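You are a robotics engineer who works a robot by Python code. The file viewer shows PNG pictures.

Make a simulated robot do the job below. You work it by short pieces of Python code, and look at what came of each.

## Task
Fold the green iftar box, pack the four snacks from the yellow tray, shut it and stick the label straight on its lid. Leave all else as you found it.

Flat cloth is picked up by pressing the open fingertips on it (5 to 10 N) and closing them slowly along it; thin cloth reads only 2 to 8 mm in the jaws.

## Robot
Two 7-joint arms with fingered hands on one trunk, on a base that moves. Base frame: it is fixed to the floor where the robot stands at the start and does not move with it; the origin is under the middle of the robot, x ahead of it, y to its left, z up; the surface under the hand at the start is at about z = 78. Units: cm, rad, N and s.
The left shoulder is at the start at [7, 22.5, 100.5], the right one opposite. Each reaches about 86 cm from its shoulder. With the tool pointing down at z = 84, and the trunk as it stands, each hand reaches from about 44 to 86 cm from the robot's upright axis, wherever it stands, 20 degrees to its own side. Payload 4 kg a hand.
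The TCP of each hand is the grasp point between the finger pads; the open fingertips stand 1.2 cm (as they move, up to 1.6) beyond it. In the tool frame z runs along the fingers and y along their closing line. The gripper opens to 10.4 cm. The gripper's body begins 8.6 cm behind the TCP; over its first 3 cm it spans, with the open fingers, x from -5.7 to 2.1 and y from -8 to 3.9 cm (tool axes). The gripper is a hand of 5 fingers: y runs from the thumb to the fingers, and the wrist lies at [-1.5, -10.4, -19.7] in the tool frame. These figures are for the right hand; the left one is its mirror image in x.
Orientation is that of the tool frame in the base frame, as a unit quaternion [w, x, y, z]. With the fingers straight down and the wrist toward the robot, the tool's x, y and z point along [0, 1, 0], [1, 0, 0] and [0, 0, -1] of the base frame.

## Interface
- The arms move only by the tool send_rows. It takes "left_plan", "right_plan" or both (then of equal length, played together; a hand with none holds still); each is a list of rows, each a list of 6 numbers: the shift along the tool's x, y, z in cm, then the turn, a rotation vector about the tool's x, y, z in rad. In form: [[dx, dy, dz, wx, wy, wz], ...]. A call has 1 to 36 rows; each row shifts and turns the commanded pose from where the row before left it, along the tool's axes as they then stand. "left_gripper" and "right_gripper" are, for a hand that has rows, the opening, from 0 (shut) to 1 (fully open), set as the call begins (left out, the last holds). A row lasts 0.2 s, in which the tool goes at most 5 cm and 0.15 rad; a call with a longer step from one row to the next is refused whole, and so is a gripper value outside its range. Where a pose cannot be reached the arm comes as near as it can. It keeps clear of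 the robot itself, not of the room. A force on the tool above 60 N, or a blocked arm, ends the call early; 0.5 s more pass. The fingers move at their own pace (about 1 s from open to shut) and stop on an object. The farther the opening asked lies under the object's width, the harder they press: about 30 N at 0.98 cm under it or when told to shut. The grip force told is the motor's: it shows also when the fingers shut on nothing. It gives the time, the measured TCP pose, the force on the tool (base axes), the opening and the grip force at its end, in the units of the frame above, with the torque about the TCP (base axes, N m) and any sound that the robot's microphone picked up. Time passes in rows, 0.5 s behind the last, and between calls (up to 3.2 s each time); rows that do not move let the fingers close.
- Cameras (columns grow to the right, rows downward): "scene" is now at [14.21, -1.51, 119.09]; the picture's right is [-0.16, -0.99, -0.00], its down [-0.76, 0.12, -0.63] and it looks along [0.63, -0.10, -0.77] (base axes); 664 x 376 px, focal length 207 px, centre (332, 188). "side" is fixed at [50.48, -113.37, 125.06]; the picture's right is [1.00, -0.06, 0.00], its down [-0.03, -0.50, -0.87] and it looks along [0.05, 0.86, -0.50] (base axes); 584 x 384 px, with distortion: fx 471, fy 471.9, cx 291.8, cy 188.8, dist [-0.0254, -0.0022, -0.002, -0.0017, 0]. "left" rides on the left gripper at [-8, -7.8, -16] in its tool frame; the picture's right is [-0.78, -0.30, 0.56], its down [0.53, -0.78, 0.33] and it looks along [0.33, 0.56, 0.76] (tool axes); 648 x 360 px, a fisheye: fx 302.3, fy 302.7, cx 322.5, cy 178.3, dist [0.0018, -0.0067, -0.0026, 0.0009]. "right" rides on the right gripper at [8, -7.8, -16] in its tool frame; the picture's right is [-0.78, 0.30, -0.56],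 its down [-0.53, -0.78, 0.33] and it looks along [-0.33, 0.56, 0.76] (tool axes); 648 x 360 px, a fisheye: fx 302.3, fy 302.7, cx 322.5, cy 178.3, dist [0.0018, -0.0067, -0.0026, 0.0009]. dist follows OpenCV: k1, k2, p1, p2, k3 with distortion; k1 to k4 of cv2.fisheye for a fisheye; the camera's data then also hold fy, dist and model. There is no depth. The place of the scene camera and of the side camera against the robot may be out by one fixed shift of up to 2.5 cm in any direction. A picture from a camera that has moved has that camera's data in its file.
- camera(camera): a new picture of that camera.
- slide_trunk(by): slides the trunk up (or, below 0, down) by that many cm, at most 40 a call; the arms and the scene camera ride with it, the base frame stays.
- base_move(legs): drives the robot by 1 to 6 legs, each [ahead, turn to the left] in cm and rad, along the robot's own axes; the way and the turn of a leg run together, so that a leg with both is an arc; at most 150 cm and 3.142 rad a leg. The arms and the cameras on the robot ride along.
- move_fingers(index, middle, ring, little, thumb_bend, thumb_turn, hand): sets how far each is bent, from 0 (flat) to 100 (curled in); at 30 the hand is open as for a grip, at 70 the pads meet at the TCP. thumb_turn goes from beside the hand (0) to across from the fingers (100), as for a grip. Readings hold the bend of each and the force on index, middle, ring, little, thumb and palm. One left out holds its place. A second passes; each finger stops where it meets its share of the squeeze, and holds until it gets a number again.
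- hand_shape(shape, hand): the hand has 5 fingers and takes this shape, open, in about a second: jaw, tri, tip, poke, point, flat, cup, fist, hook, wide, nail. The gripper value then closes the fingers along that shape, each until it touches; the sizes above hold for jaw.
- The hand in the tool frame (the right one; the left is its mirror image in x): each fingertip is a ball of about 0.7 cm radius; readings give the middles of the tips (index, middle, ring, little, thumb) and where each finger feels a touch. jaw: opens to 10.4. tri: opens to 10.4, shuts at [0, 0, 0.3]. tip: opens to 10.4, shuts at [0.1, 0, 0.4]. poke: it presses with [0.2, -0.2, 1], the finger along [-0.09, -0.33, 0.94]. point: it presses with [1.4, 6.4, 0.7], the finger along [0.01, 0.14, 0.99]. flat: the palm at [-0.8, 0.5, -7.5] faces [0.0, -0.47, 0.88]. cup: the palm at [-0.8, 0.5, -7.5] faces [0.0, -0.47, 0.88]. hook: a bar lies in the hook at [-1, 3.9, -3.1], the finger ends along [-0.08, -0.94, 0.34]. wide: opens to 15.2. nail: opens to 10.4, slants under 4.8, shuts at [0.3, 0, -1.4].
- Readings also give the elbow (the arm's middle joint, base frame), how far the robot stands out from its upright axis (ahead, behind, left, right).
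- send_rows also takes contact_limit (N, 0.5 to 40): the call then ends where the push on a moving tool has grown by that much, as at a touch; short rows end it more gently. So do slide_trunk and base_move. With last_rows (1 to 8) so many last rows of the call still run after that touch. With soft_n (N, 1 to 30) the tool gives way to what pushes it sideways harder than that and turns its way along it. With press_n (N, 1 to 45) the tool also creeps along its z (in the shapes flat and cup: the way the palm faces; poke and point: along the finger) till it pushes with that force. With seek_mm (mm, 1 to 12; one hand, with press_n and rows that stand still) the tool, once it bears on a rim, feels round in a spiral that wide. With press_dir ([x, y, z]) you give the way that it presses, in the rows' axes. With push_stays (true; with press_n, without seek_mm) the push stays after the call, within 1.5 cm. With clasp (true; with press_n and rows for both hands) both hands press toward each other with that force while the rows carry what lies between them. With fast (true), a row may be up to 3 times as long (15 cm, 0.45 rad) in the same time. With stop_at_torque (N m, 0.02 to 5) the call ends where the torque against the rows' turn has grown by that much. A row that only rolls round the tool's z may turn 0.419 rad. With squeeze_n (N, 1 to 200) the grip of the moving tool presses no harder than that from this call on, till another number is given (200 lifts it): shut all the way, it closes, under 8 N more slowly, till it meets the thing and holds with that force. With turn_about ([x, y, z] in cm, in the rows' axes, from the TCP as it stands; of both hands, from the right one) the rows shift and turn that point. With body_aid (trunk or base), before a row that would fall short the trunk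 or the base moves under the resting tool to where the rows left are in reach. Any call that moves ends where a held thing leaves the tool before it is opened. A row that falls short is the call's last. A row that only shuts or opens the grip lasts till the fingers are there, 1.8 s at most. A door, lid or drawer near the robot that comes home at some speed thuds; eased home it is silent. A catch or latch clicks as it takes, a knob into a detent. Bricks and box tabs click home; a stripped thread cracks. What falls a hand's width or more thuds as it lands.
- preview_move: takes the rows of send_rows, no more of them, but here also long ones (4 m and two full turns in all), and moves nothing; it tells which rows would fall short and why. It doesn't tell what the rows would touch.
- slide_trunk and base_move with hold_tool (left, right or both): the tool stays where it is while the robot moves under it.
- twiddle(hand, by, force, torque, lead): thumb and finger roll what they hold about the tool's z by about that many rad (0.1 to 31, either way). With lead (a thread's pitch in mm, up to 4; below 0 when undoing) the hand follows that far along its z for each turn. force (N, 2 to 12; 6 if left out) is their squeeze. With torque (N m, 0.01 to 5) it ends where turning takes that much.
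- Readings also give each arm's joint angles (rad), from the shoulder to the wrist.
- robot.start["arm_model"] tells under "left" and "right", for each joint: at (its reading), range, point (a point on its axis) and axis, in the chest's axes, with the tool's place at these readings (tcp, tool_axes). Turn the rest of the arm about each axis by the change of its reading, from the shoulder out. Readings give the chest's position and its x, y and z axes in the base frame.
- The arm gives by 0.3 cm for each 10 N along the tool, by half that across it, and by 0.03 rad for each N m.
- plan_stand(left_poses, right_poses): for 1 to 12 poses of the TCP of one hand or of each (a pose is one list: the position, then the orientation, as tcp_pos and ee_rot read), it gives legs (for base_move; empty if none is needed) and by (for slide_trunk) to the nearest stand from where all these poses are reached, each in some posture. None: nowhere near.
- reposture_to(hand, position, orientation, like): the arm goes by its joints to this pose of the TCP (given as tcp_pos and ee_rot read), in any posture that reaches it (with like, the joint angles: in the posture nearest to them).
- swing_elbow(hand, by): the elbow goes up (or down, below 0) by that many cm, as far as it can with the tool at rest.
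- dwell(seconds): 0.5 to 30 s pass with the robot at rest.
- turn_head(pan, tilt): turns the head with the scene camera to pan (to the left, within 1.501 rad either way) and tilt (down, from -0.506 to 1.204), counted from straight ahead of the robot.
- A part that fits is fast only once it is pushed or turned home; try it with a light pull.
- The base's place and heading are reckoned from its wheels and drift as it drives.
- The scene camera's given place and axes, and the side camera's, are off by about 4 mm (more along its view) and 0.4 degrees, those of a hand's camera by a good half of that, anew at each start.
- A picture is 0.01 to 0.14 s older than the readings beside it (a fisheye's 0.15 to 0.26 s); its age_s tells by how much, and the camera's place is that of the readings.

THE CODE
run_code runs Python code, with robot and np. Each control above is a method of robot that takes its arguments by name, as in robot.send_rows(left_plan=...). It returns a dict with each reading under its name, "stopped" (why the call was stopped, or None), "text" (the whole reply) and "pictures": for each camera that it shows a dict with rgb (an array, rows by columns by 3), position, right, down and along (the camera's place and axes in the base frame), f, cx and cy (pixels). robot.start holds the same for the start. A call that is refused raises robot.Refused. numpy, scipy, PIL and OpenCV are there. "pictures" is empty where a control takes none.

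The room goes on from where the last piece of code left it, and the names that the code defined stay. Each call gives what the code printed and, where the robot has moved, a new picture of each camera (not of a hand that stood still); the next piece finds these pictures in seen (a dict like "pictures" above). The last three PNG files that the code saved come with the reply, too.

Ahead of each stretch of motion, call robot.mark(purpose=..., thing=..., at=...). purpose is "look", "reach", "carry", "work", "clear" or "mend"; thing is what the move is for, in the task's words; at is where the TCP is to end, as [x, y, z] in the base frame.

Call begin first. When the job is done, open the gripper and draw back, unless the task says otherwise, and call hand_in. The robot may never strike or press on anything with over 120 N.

Request:
begin()

```text
The code runs in /workdir/runs/start0.
t: 0.0
left_tcp_pos: [60.73, 6.5, 94.25]
left_ee_rot: [0.0, 0.707, 0.707, 0.0]
left_force: [-0.4, -1.0, -0.5]
left_ft_torque: [-0.02, 0.0, 0.01]
left_gripper_width: 10.39
left_finger_force: 0.0
left_shape: jaw
left_bend: [30.0, 30.0, 30.0, 30.0, 30.0, 97.0]
left_finger forces: [0.0, 0.1, 0.0, 0.0, 0.0, 0.1]
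left_fingertips: [[-0.56, 5.77, 0.38], [1.04, 5.92, 0.43], [2.82, 6.07, -0.05], [4.31, 5.69, -1.99], [-0.04, -5.87, 0.18]]
left_joint angles: [1.22, 0.106, -0.585, 1.595, 0.426, -2.009, 0.654]
left_elbow: [38.16, 25.14, 90.78]
right_tcp_pos: [47.87, -37.98, 96.04]
right_ee_rot: [0.0, 0.707, 0.707, 0.0]
right_force: [-0.3, -0.1, -0.2]
right_ft_torque: [-0.02, 0.0, 0.01]
right_gripper_width: 10.35
right_finger_force: 0.2
right_shape: jaw
right_bend: [30.0, 30.0, 30.0, 30.0, 30.0, 97.0]
right_finger forces: [0.0, 0.0, 0.1, 0.0, 0.1, 0.0]
right_fingertips: [[0.53, 5.74, 0.31], [-1.05, 5.91, 0.44], [-2.85, 5.94, 0.01], [-4.33, 5.7, -2.04], [0.0, -5.83, 0.23]]
right_joint angles: [0.983, 1.197, -0.307, 1.998, 1.269, -1.759, 0.518]
right_elbow: [18.45, -53.04, 94.98]
trunk travel left (down, up): [-50.0, 44.0]
robot x, y, heading: [0.15, -0.26, -0.002]
stands out: [68.3, 27.0, 31.7, 60.8]
chest position: [0.12, -0.01, 100.51]
chest axes: [[1.0, 0.0, -0.0002], [0.0, 1.0, 0.0002], [0.0002, -0.0002, 1.0]]
head pan, tilt: [-0.161, 0.883]
at 0 s; pictures: scene, right, left, side
```

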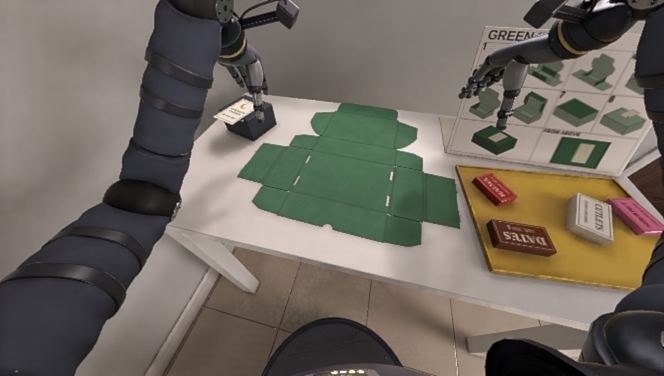

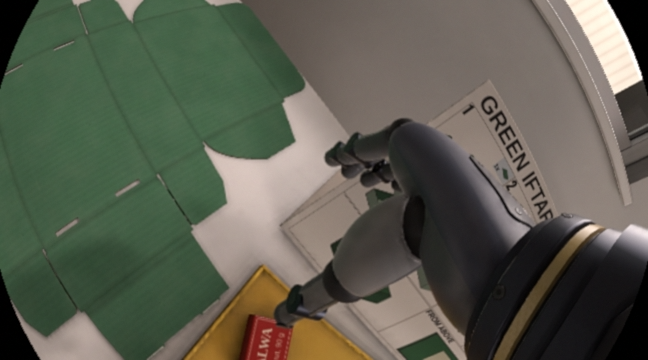

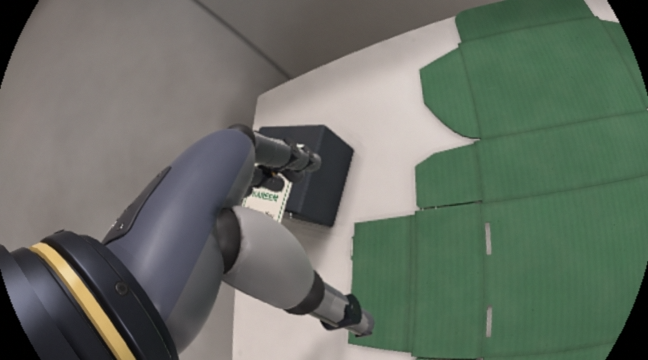

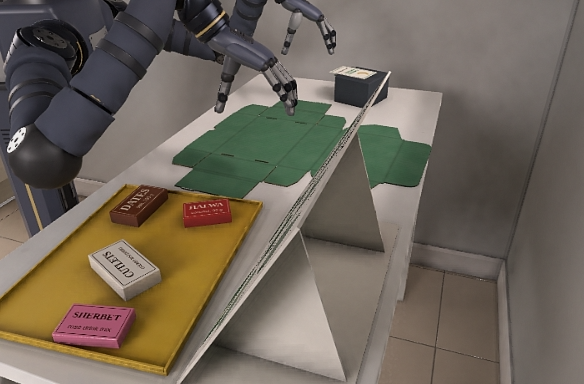

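```python
import numpy as np, cv2, os
from PIL import Image
print(os.getcwd(), os.listdir('.'))
s=robot.start
print(s.keys())
for k,p in s['pictures'].items():
    print(k,{a:(b if a!='rgb' else b.shape) for a,b in p.items()})
print(s['arm_model'])
def save(name,rgb,box=None,sc=3):
    im=Image.fromarray(rgb)
    if box: im=im.crop(box)
    im=im.resize((int(im.width*sc),int(im.height*sc)),Image.BICUBIC)
    im.save(name)
P=s['pictures']
save('a.png',P['scene']['rgb'],(430,10,664,200),6)
save('b.png',P['scene']['rgb'],(200,80,480,270),5)
save('c.png',P['side']['rgb'],None,2.5)
```

```text
/workdir/runs/start0 ['now.json', '.link', '.new', '.mark', '.shown', 'printed.txt', 'pics']
dict_keys(['stopped', 'text', 't', 'left_tcp_pos', 'left_ee_rot', 'left_force', 'left_ft_torque', 'left_gripper_width', 'left_finger_force', 'left_shape', 'left_bend', 'left_finger forces', 'left_fingertips', 'left_joint angles', 'left_elbow', 'right_tcp_pos', 'right_ee_rot', 'right_force', 'right_ft_torque', 'right_gripper_width', 'right_finger_force', 'right_shape', 'right_bend', 'right_finger forces', 'right_fingertips', 'right_joint angles', 'right_elbow', 'trunk travel left (down, up)', 'robot x, y, heading', 'stands out', 'chest position', 'chest axes', 'head pan, tilt', 'pictures', 'arm_model'])
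scene {'position': array([ 14.21,  -1.51, 119.09]), 'right': array([-1.604e-01, -9.871e-01, -1.000e-04]), 'down': array([-0.7627,  0.124 , -0.6348]), 'along': array([ 0.6266, -0.1017, -0.7727]), 'f': 206.6, 'cx': 332.0, 'cy': 188.0, 'age_s': 0.05, 'rgb': (376, 664, 3)}
right {'position': array([ 40.01, -30.03, 112.06]), 'right': array([ 0.2967, -0.7762,  0.5563]), 'down': array([-0.7763, -0.5353, -0.3329]), 'along': array([ 0.5561, -0.333 , -0.7614]), 'f': 302.3, 'cx': 322.5, 'cy': 178.3, 'fy': 302.7, 'dist': array([ 0.0018, -0.0067, -0.0026,  0.0009]), 'model': 'fisheye', 'age_s': 0.179, 'rgb': (360, 648, 3)}
left {'position': array([ 53.  ,  -1.53, 110.43]), 'right': array([-0.2966, -0.7754, -0.5575]), 'down': array([-0.7769,  0.5354, -0.3313]), 'along': array([ 0.5554,  0.3348, -0.7612]), 'f': 302.3, 'cx': 322.5, 'cy': 178.3, 'fy': 302.7, 'dist': array([ 0.0018, -0.0067, -0.0026,  0.0009]), 'model': 'fisheye', 'age_s': 0.179, 'rgb': (360, 648, 3)}
side {'position': array([  50.48, -113.37,  125.06]), 'right': array([ 0.9983, -0.059 ,  0.    ]), 'down': array([-0.0295, -0.4999, -0.8656]), 'along': array([ 0.0511,  0.8641, -0.5008]), 'f': 471.0, 'cx': 291.8, 'cy': 188.8, 'fy': 471.9, 'dist': array([-0.0254, -0.0022, -0.002 , -0.0017,  0.    ]), 'model': 'radial', 'age_s': 0.067, 'rgb': (384, 584, 3)}
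{'left': {'at': [1.22033, 0.10612, -0.58399, 1.59488, 0.42551, -2.00922, 0.65363], 'range': [[-1.15192, 2.96706], [-0.40143, 2.56563], [-2.56563, 2.56563], [0.03491, 2.51327], [-2.86234, 2.86234], [-2.00713, 2.00713], [-3.00197, 3.00197]], 'point': [[6.98, 15.52, 0.01], [6.98, 22.52, 0.0], [16.23, 23.56, -3.37], [38.49, 24.91, -9.73], [43.53, 19.63, -2.72], [50.24, 8.03, 13.55], [53.55, 8.03, 9.15]], 'axis': [[0.0, -1.0, 0.0002], [0.3432, 0.0001, 0.9393], [-0.934, -0.1058, 0.3412], [-0.1063, -0.8297, -0.5481], [-0.3185, 0.5505, -0.7717], [-0.4857, -0.7939, -0.3659], [-0.6019, 0.0001, 0.7986]], 'slides': [False, False, False, False, False, False, False], 'tcp': [60.69, 6.53, -6.18], 'tool_axes': [[0.0, 1.0, -0.0001], [1.0, 0.0, 0.0], [0.0, -0.0001, -1.0]]}, 'right': {'at': [0.9821, 1.19764, -0.30683, 1.99927, 1.26833, -1.75964, 0.51871], 'range': [[-1.15192, 2.96706], [-0.40143, 2.56563], [-2.56563, 2.56563], [0.03491, 2.51327], [-2.86234, 2.86234], [-2.00713, 2.00713], [-3.00197, 3.00197]], 'point': [[6.98, -15.48, 0.01], [6.98, -22.48, 0.01], [9.99, -31.7, -1.99], [18.52, -52.99, -5.39], [25.34, -49.76, 1.35], [37.31, -39.5, 15.33], [40.62, -39.5, 10.94]], 'axis': [[0.0, -1.0, 0.0002], [-0.5551, -0.0001, -0.8318], [0.3033, -0.9312, -0.2022], [-0.5707, -0.3474, 0.744], [0.5681, 0.4871, 0.6633], [0.3959, -0.8684, 0.2986], [0.6019, -0.0002, -0.7986]], 'slides': [False, False, False, False, False, False, False], 'tcp': [47.76, -38.0, -4.39], 'tool_axes': [[0.0, 1.0, -0.0002], [1.0, 0.0, 0.0001], [0.0001, -0.0002, -1.0]]}}
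at 0 s; pictures: a.png, b.png, c.png
```

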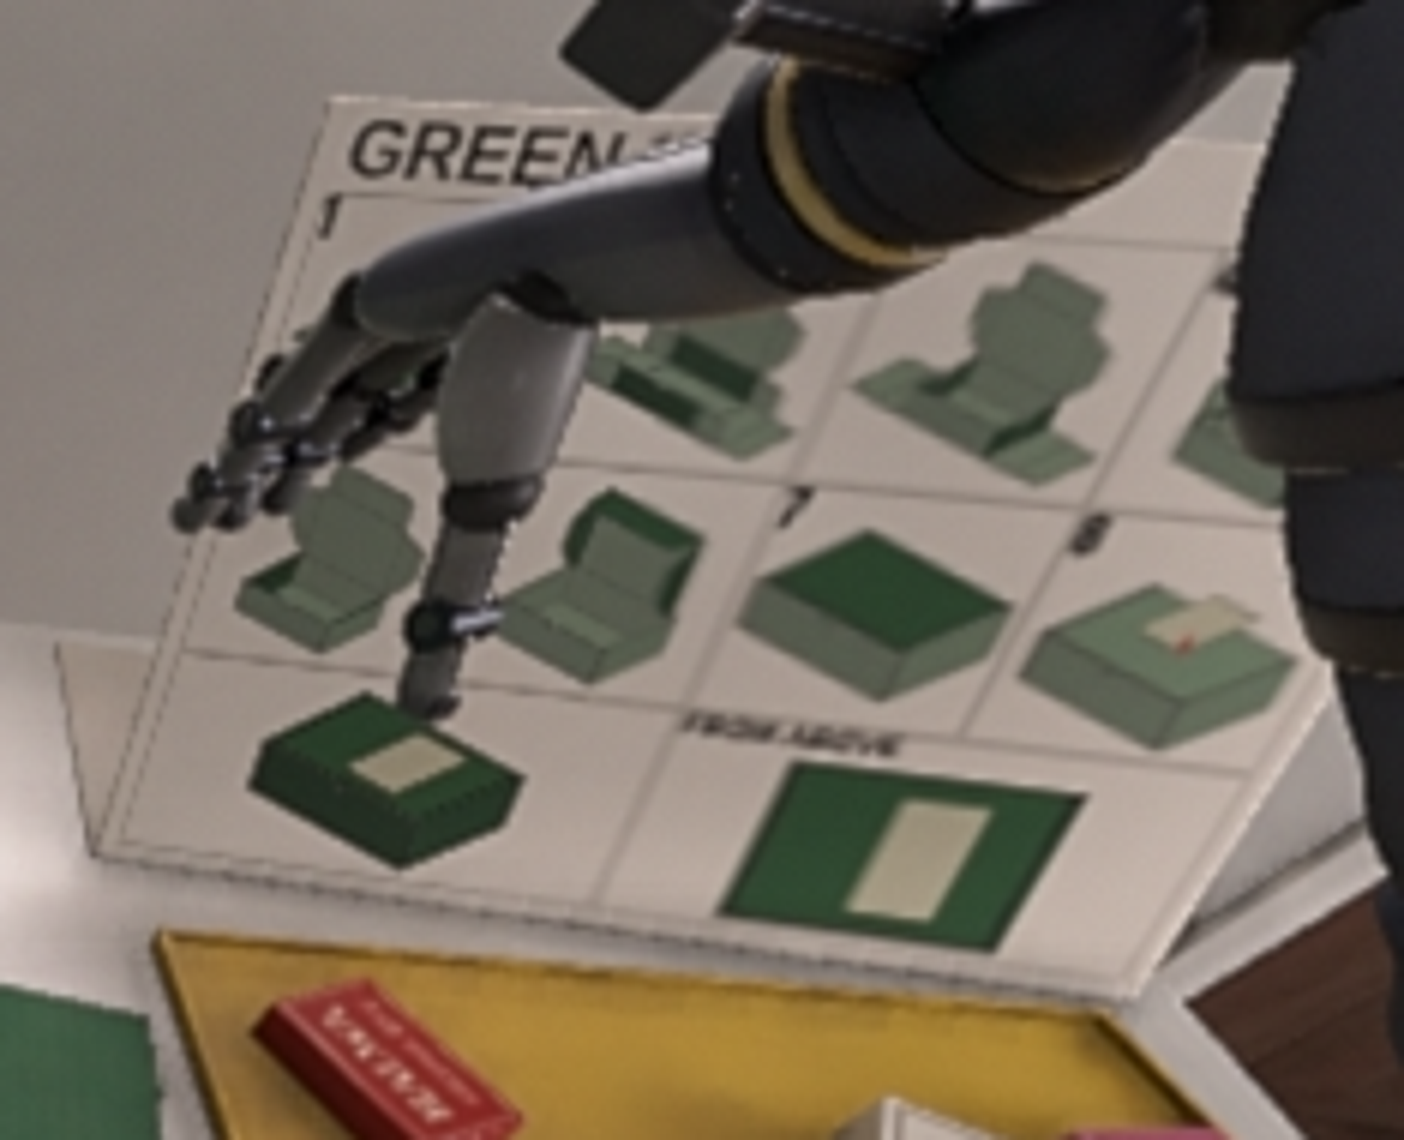

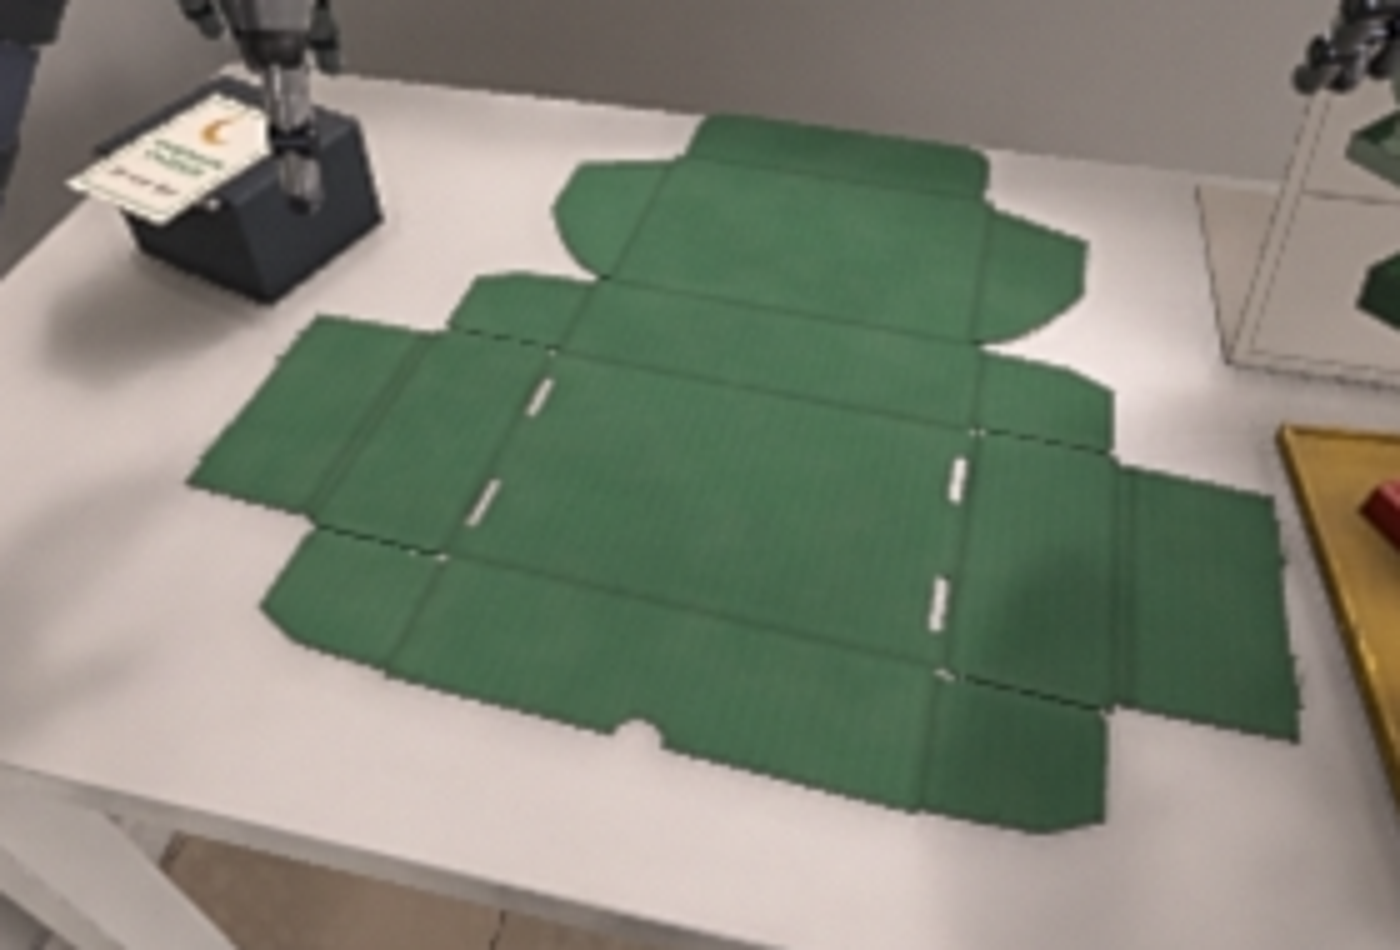

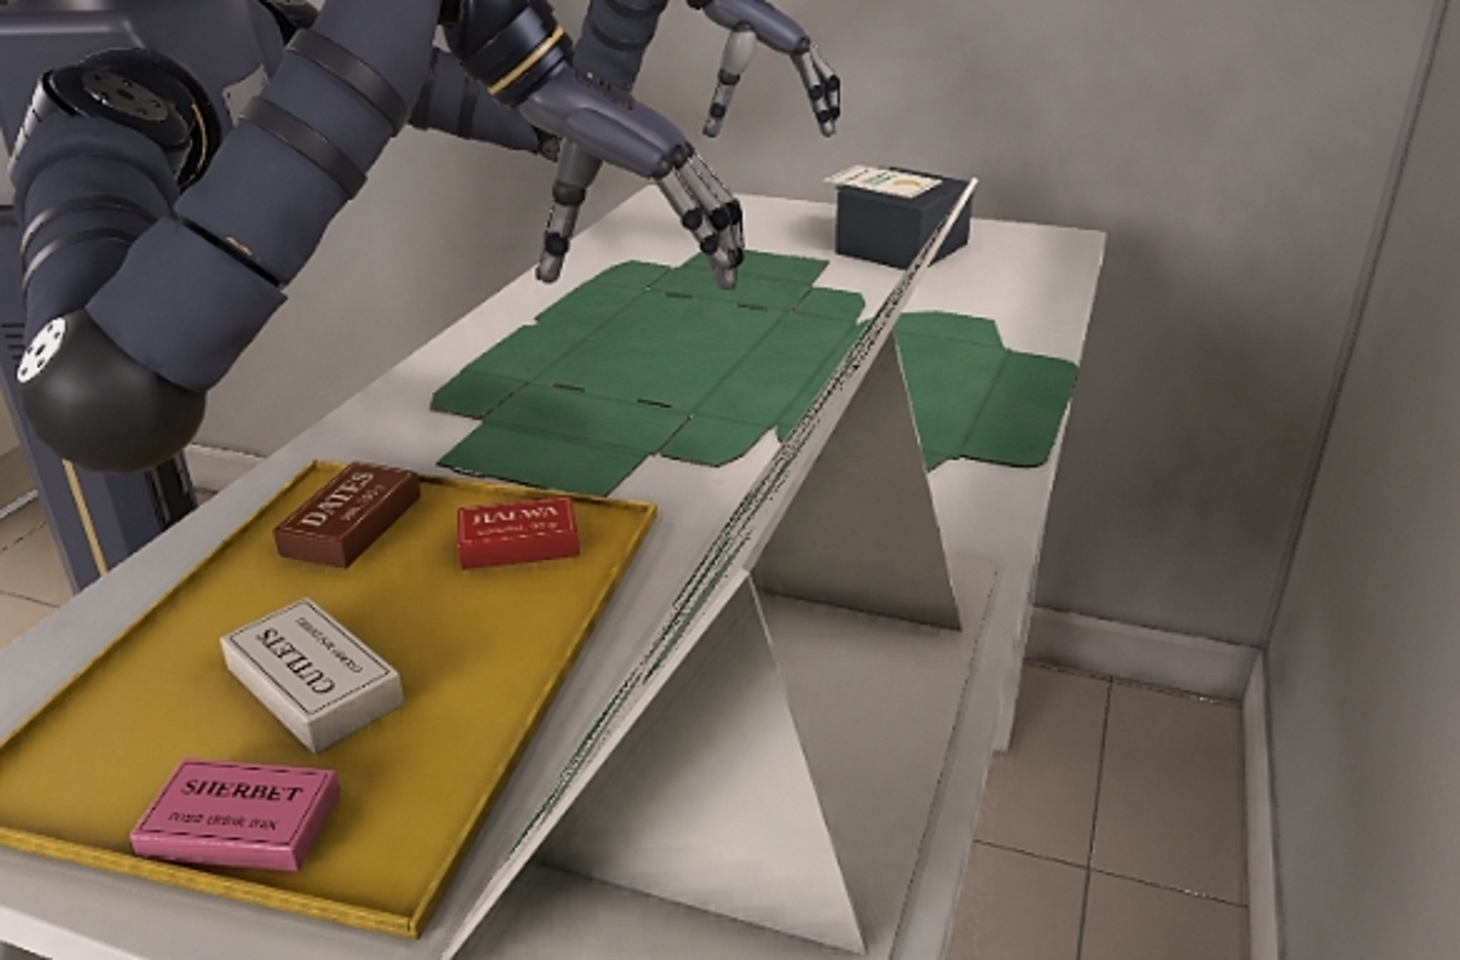

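```python
import time
from scipy.spatial.transform import Rotation as Rot
def camR(p): 
    R=np.array([p['right'],p['down'],p['along']],float)
    u,_,vt=np.linalg.svd(R); return u@vt
def proj(p,X):
    X=np.atleast_2d(np.array(X,float)); c=(X-np.array(p['position']))@camR(p).T
    fx=p['f']; fy=p.get('fy',fx); m=p.get('model')
    if m=='fisheye':
        r=np.hypot(c[:,0],c[:,1])+1e-12; th=np.arctan2(r,c[:,2]); k=p['dist']
        td=th*(1+k[0]*th**2+k[1]*th**4+k[2]*th**6+k[3]*th**8)
        x=td*c[:,0]/r; y=td*c[:,1]/r
    else:
        z=np.where(c[:,2]>1e-3,c[:,2],1e-3)
        x=c[:,0]/z; y=c[:,1]/z
        if m=='radial':
            k1,k2,p1,p2,k3=p['dist']; r2=np.minimum(x*x+y*y,3); d=1+k1*r2+k2*r2**2+k3*r2**3
            x,y=x*d+2*p1*x*y+p2*(r2+2*x*x), y*d+p1*(r2+2*y*y)+2*p2*x*y
    return np.stack([fx*x+p['cx'],fy*y+p['cy']],1)
def ray(p,uv):
    u,v=uv; fx=p['f']; fy=p.get('fy',fx); m=p.get('model')
    x=(u-p['cx'])/fx; y=(v-p['cy'])/fy
    if m=='fisheye':
        td=np.hypot(x,y); th=td; k=p['dist']
        for _ in range(20): th=td/(1+k[0]*th**2+k[1]*th**4+k[2]*th**6+k[3]*th**8)
        d=np.array([np.sin(th)*x/max(td,1e-9),np.sin(th)*y/max(td,1e-9),np.cos(th)])
    elif m=='radial':
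        K=np.array([[fx,0,p['cx']],[0,fy,p['cy']],[0,0,1]])
        q=cv2.undistortPoints(np.array([[[u,v]]],float),K,np.array(p['dist']))[0,0]; d=np.array([q[0],q[1],1])
    else: d=np.array([x,y,1])
    d=camR(p).T@d; return d/np.linalg.norm(d)
def onz(p,uv,z):
    d=ray(p,uv); o=np.array(p['position']); return o+d*(z-o[2])/d[2]
def tri(obs):
    A=np.zeros((3,3));b=np.zeros(3)
    for p,uv in obs:
        d=ray(p,uv); M=np.eye(3)-np.outer(d,d); A+=M; b+=M@np.array(p['position'])
    X=np.linalg.solve(A,b)
    return X,[round(float(np.linalg.norm(np.cross(X-np.array(p['position']),ray(p,uv)))),2) for p,uv in obs]
def top(p,z,xr,yr,s=20,grid=5,name=None):
    xs=np.arange(xr[1],xr[0],-1/s); ys=np.arange(yr[1],yr[0],-1/s)
    Xg,Yg=np.meshgrid(xs,ys,indexing='ij')
    uv=proj(p,np.stack([Xg.ravel(),Yg.ravel(),np.full(Xg.size,z)],1)).astype(np.float32).reshape(len(xs),len(ys),2)
    im=cv2.remap(p['rgb'],uv[...,0],uv[...,1],cv2.INTER_CUBIC).copy()
    if grid:
        for x in np.arange(np.ceil(xr[0]/grid)*grid,xr[1],grid):
            r=int(round((xr[1]-x)*s)); cv2.putText(im,'%g'%x,(2,r),0,0.5,(255,255,0),1)
            for y in np.arange(np.ceil(yr[0]/grid)*grid,yr[1],grid):
                c=int(round((yr[1]-y)*s)); cv2.drawMarker(im,(c,r),(255,255,0),cv2.MARKER_CROSS,7,1)
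        for y in np.arange(np.ceil(yr[0]/grid)*grid,yr[1],grid):
            c=int(round((yr[1]-y)*s)); cv2.putText(im,'%g'%y,(c,14),0,0.5,(255,255,0),1)
    if name: Image.fromarray(im).save(name)
    return im
P0=P
top(P['scene'],78,(25,85),(-45,25),name='a.png');top(P['left'],78,(25,85),(-45,25),name='b.png');top(P['right'],78,(25,85),(-45,25),name='c.png')
```

```text
at 0 s; pictures: a.png, b.png, c.png
```

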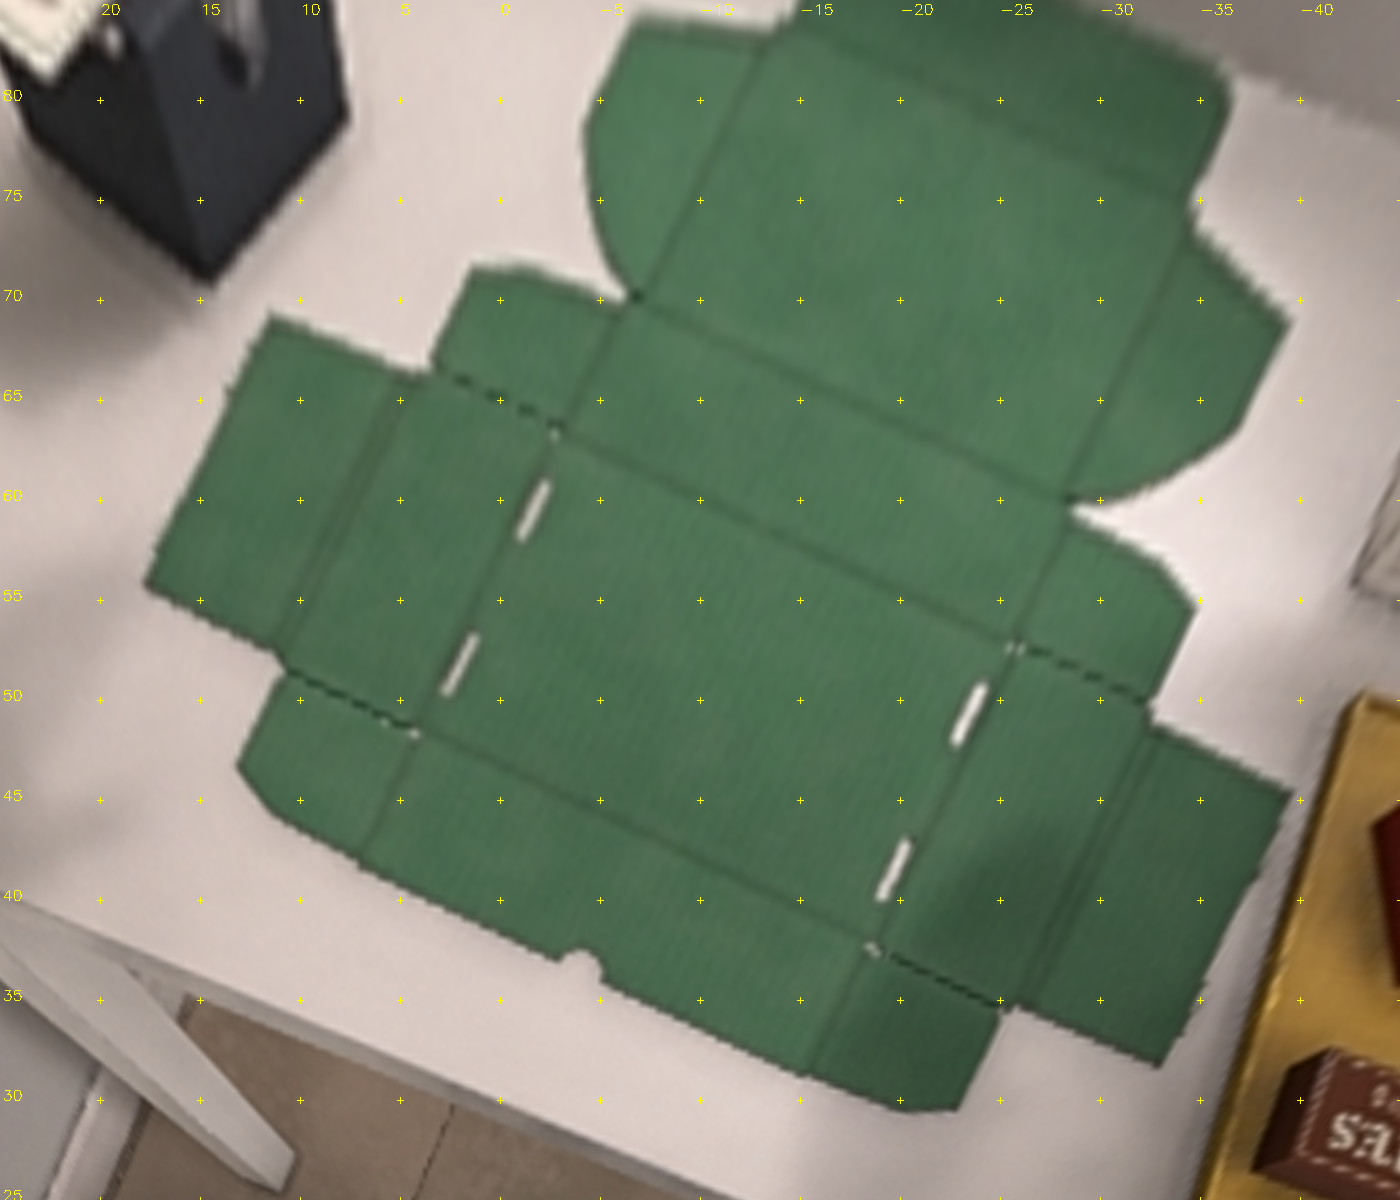

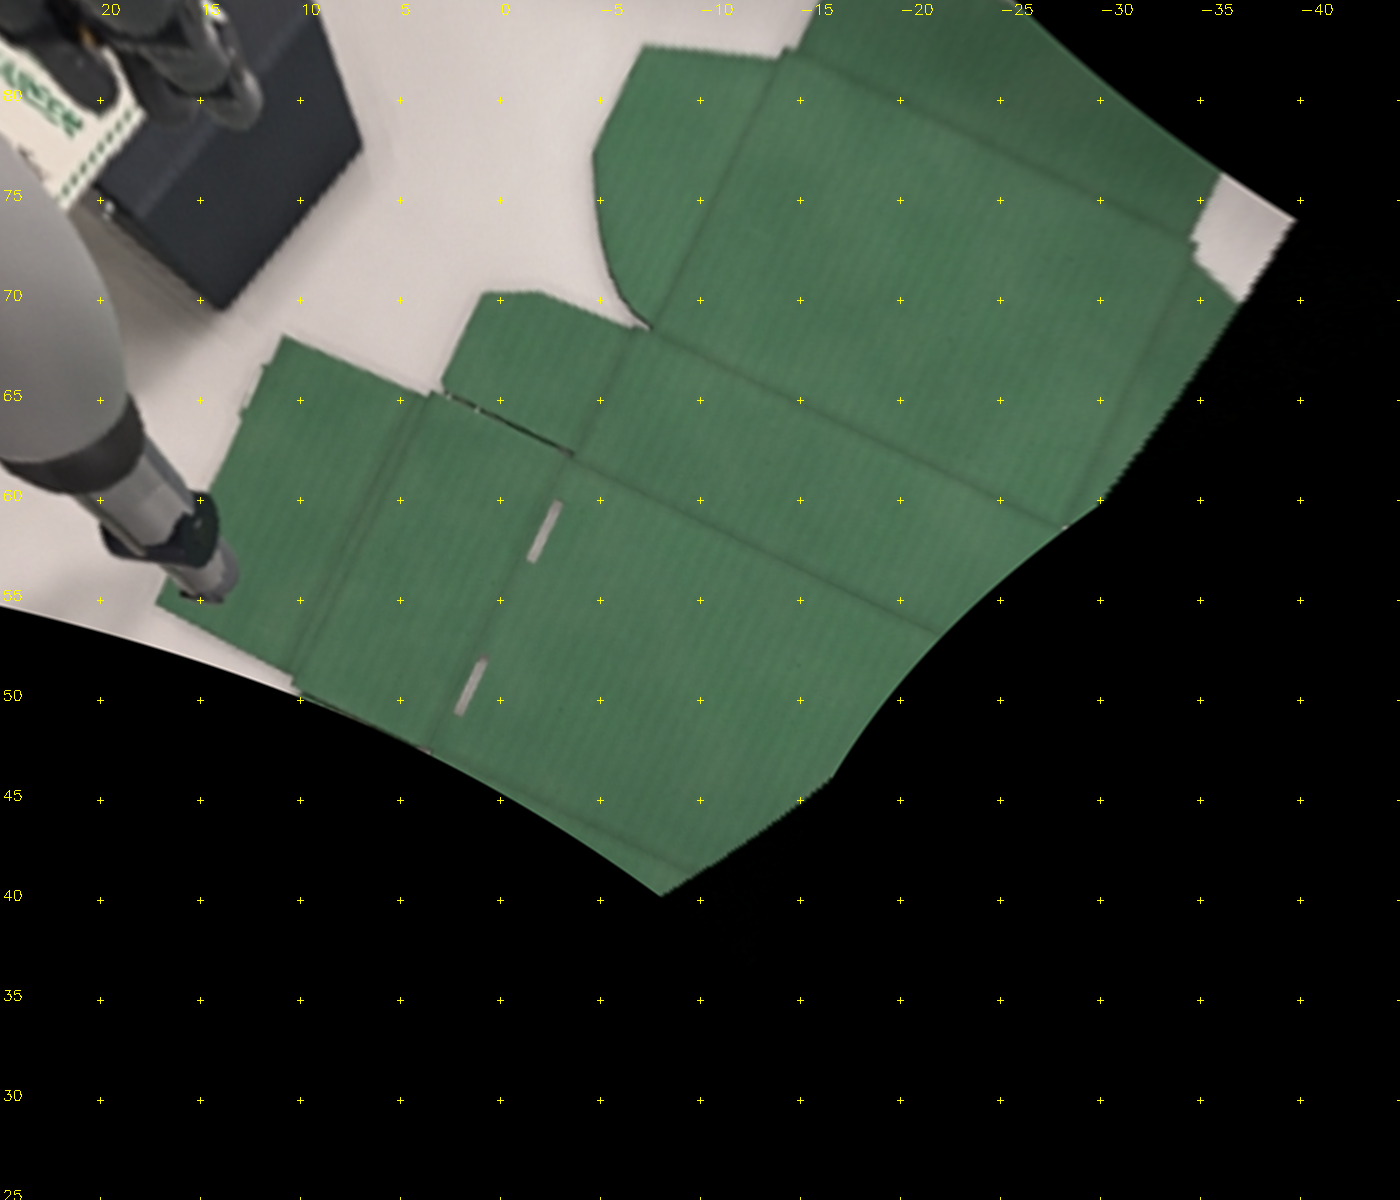

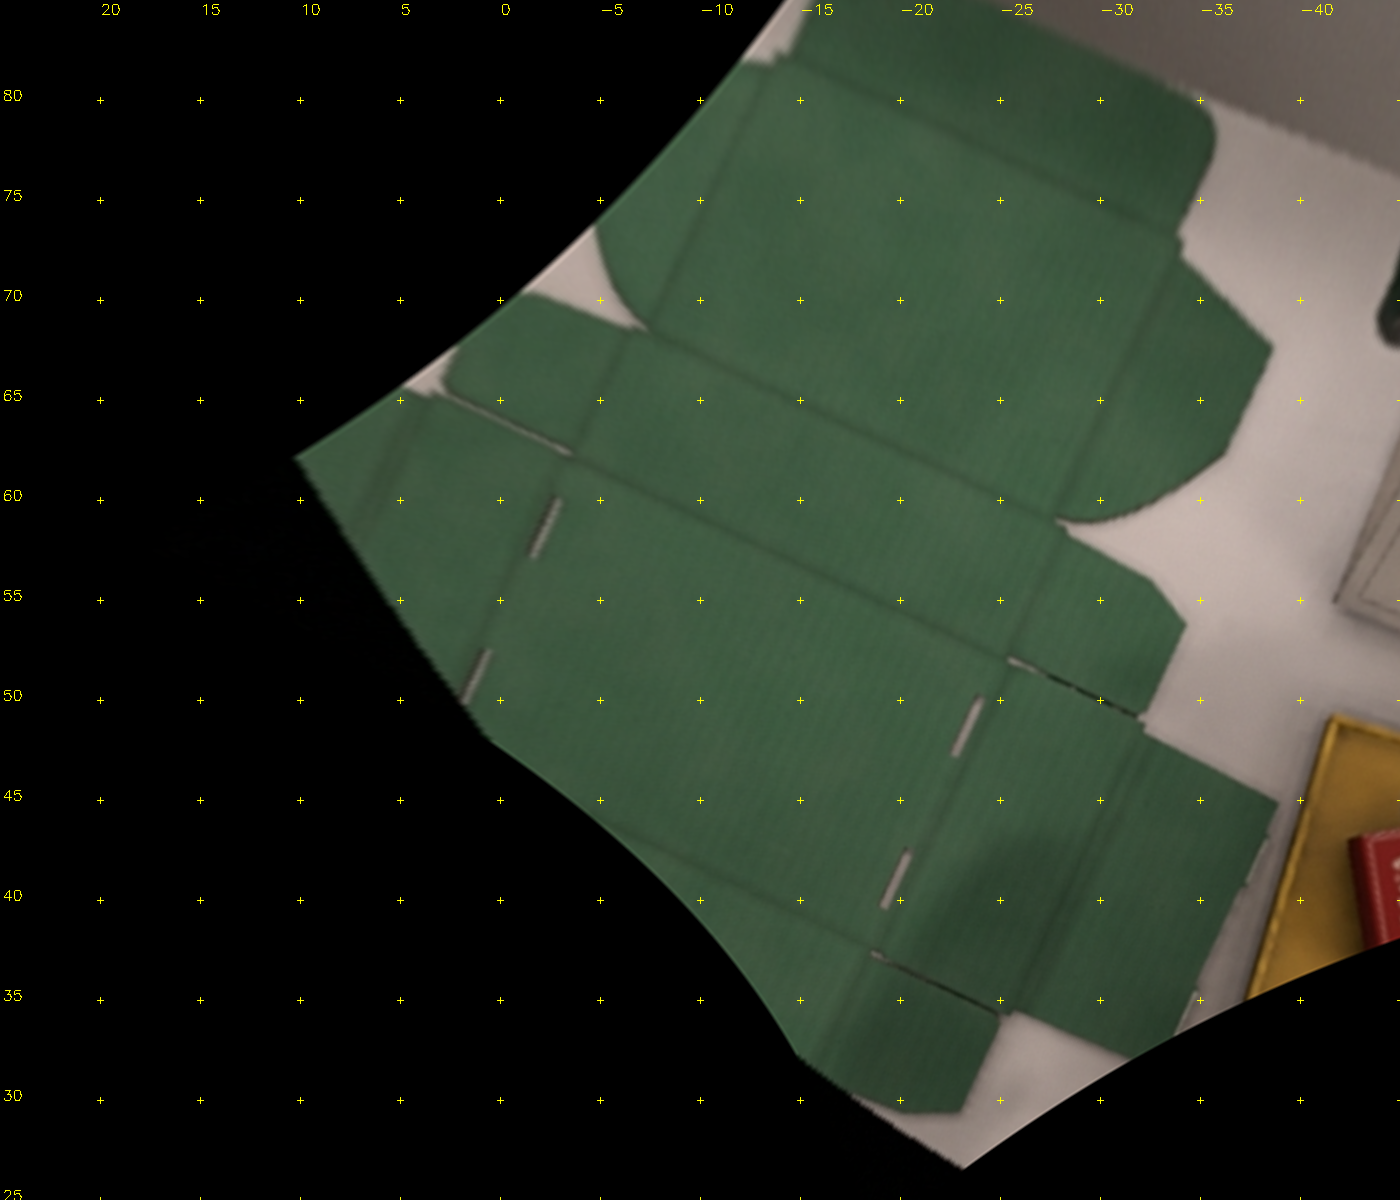

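```python
def snap(cam,n=6):
    acc=None
    for i in range(n):
        r=robot.camera(camera=cam); p=r['pictures'][cam]
        acc=p['rgb'].astype(float) if acc is None else acc+p['rgb']
    q=dict(p); q['rgb']=np.clip(acc/n+0.5,0,255).astype(np.uint8); return q
t0=time.time()
A0={c:snap(c) for c in ['scene','side','left','right']}
print(time.time()-t0)
r=robot.camera(camera='scene'); print(r['text'])
save('a.png',A0['side']['rgb'],(160,85,440,210),5.5)
save('b.png',A0['left']['rgb'],(330,0,648,360),4)
save('c.png',A0['right']['rgb'],(0,0,340,360),4)
```

```text
14.51621699333191
taken
at 0 s; pictures: a.png, b.png, c.png
```

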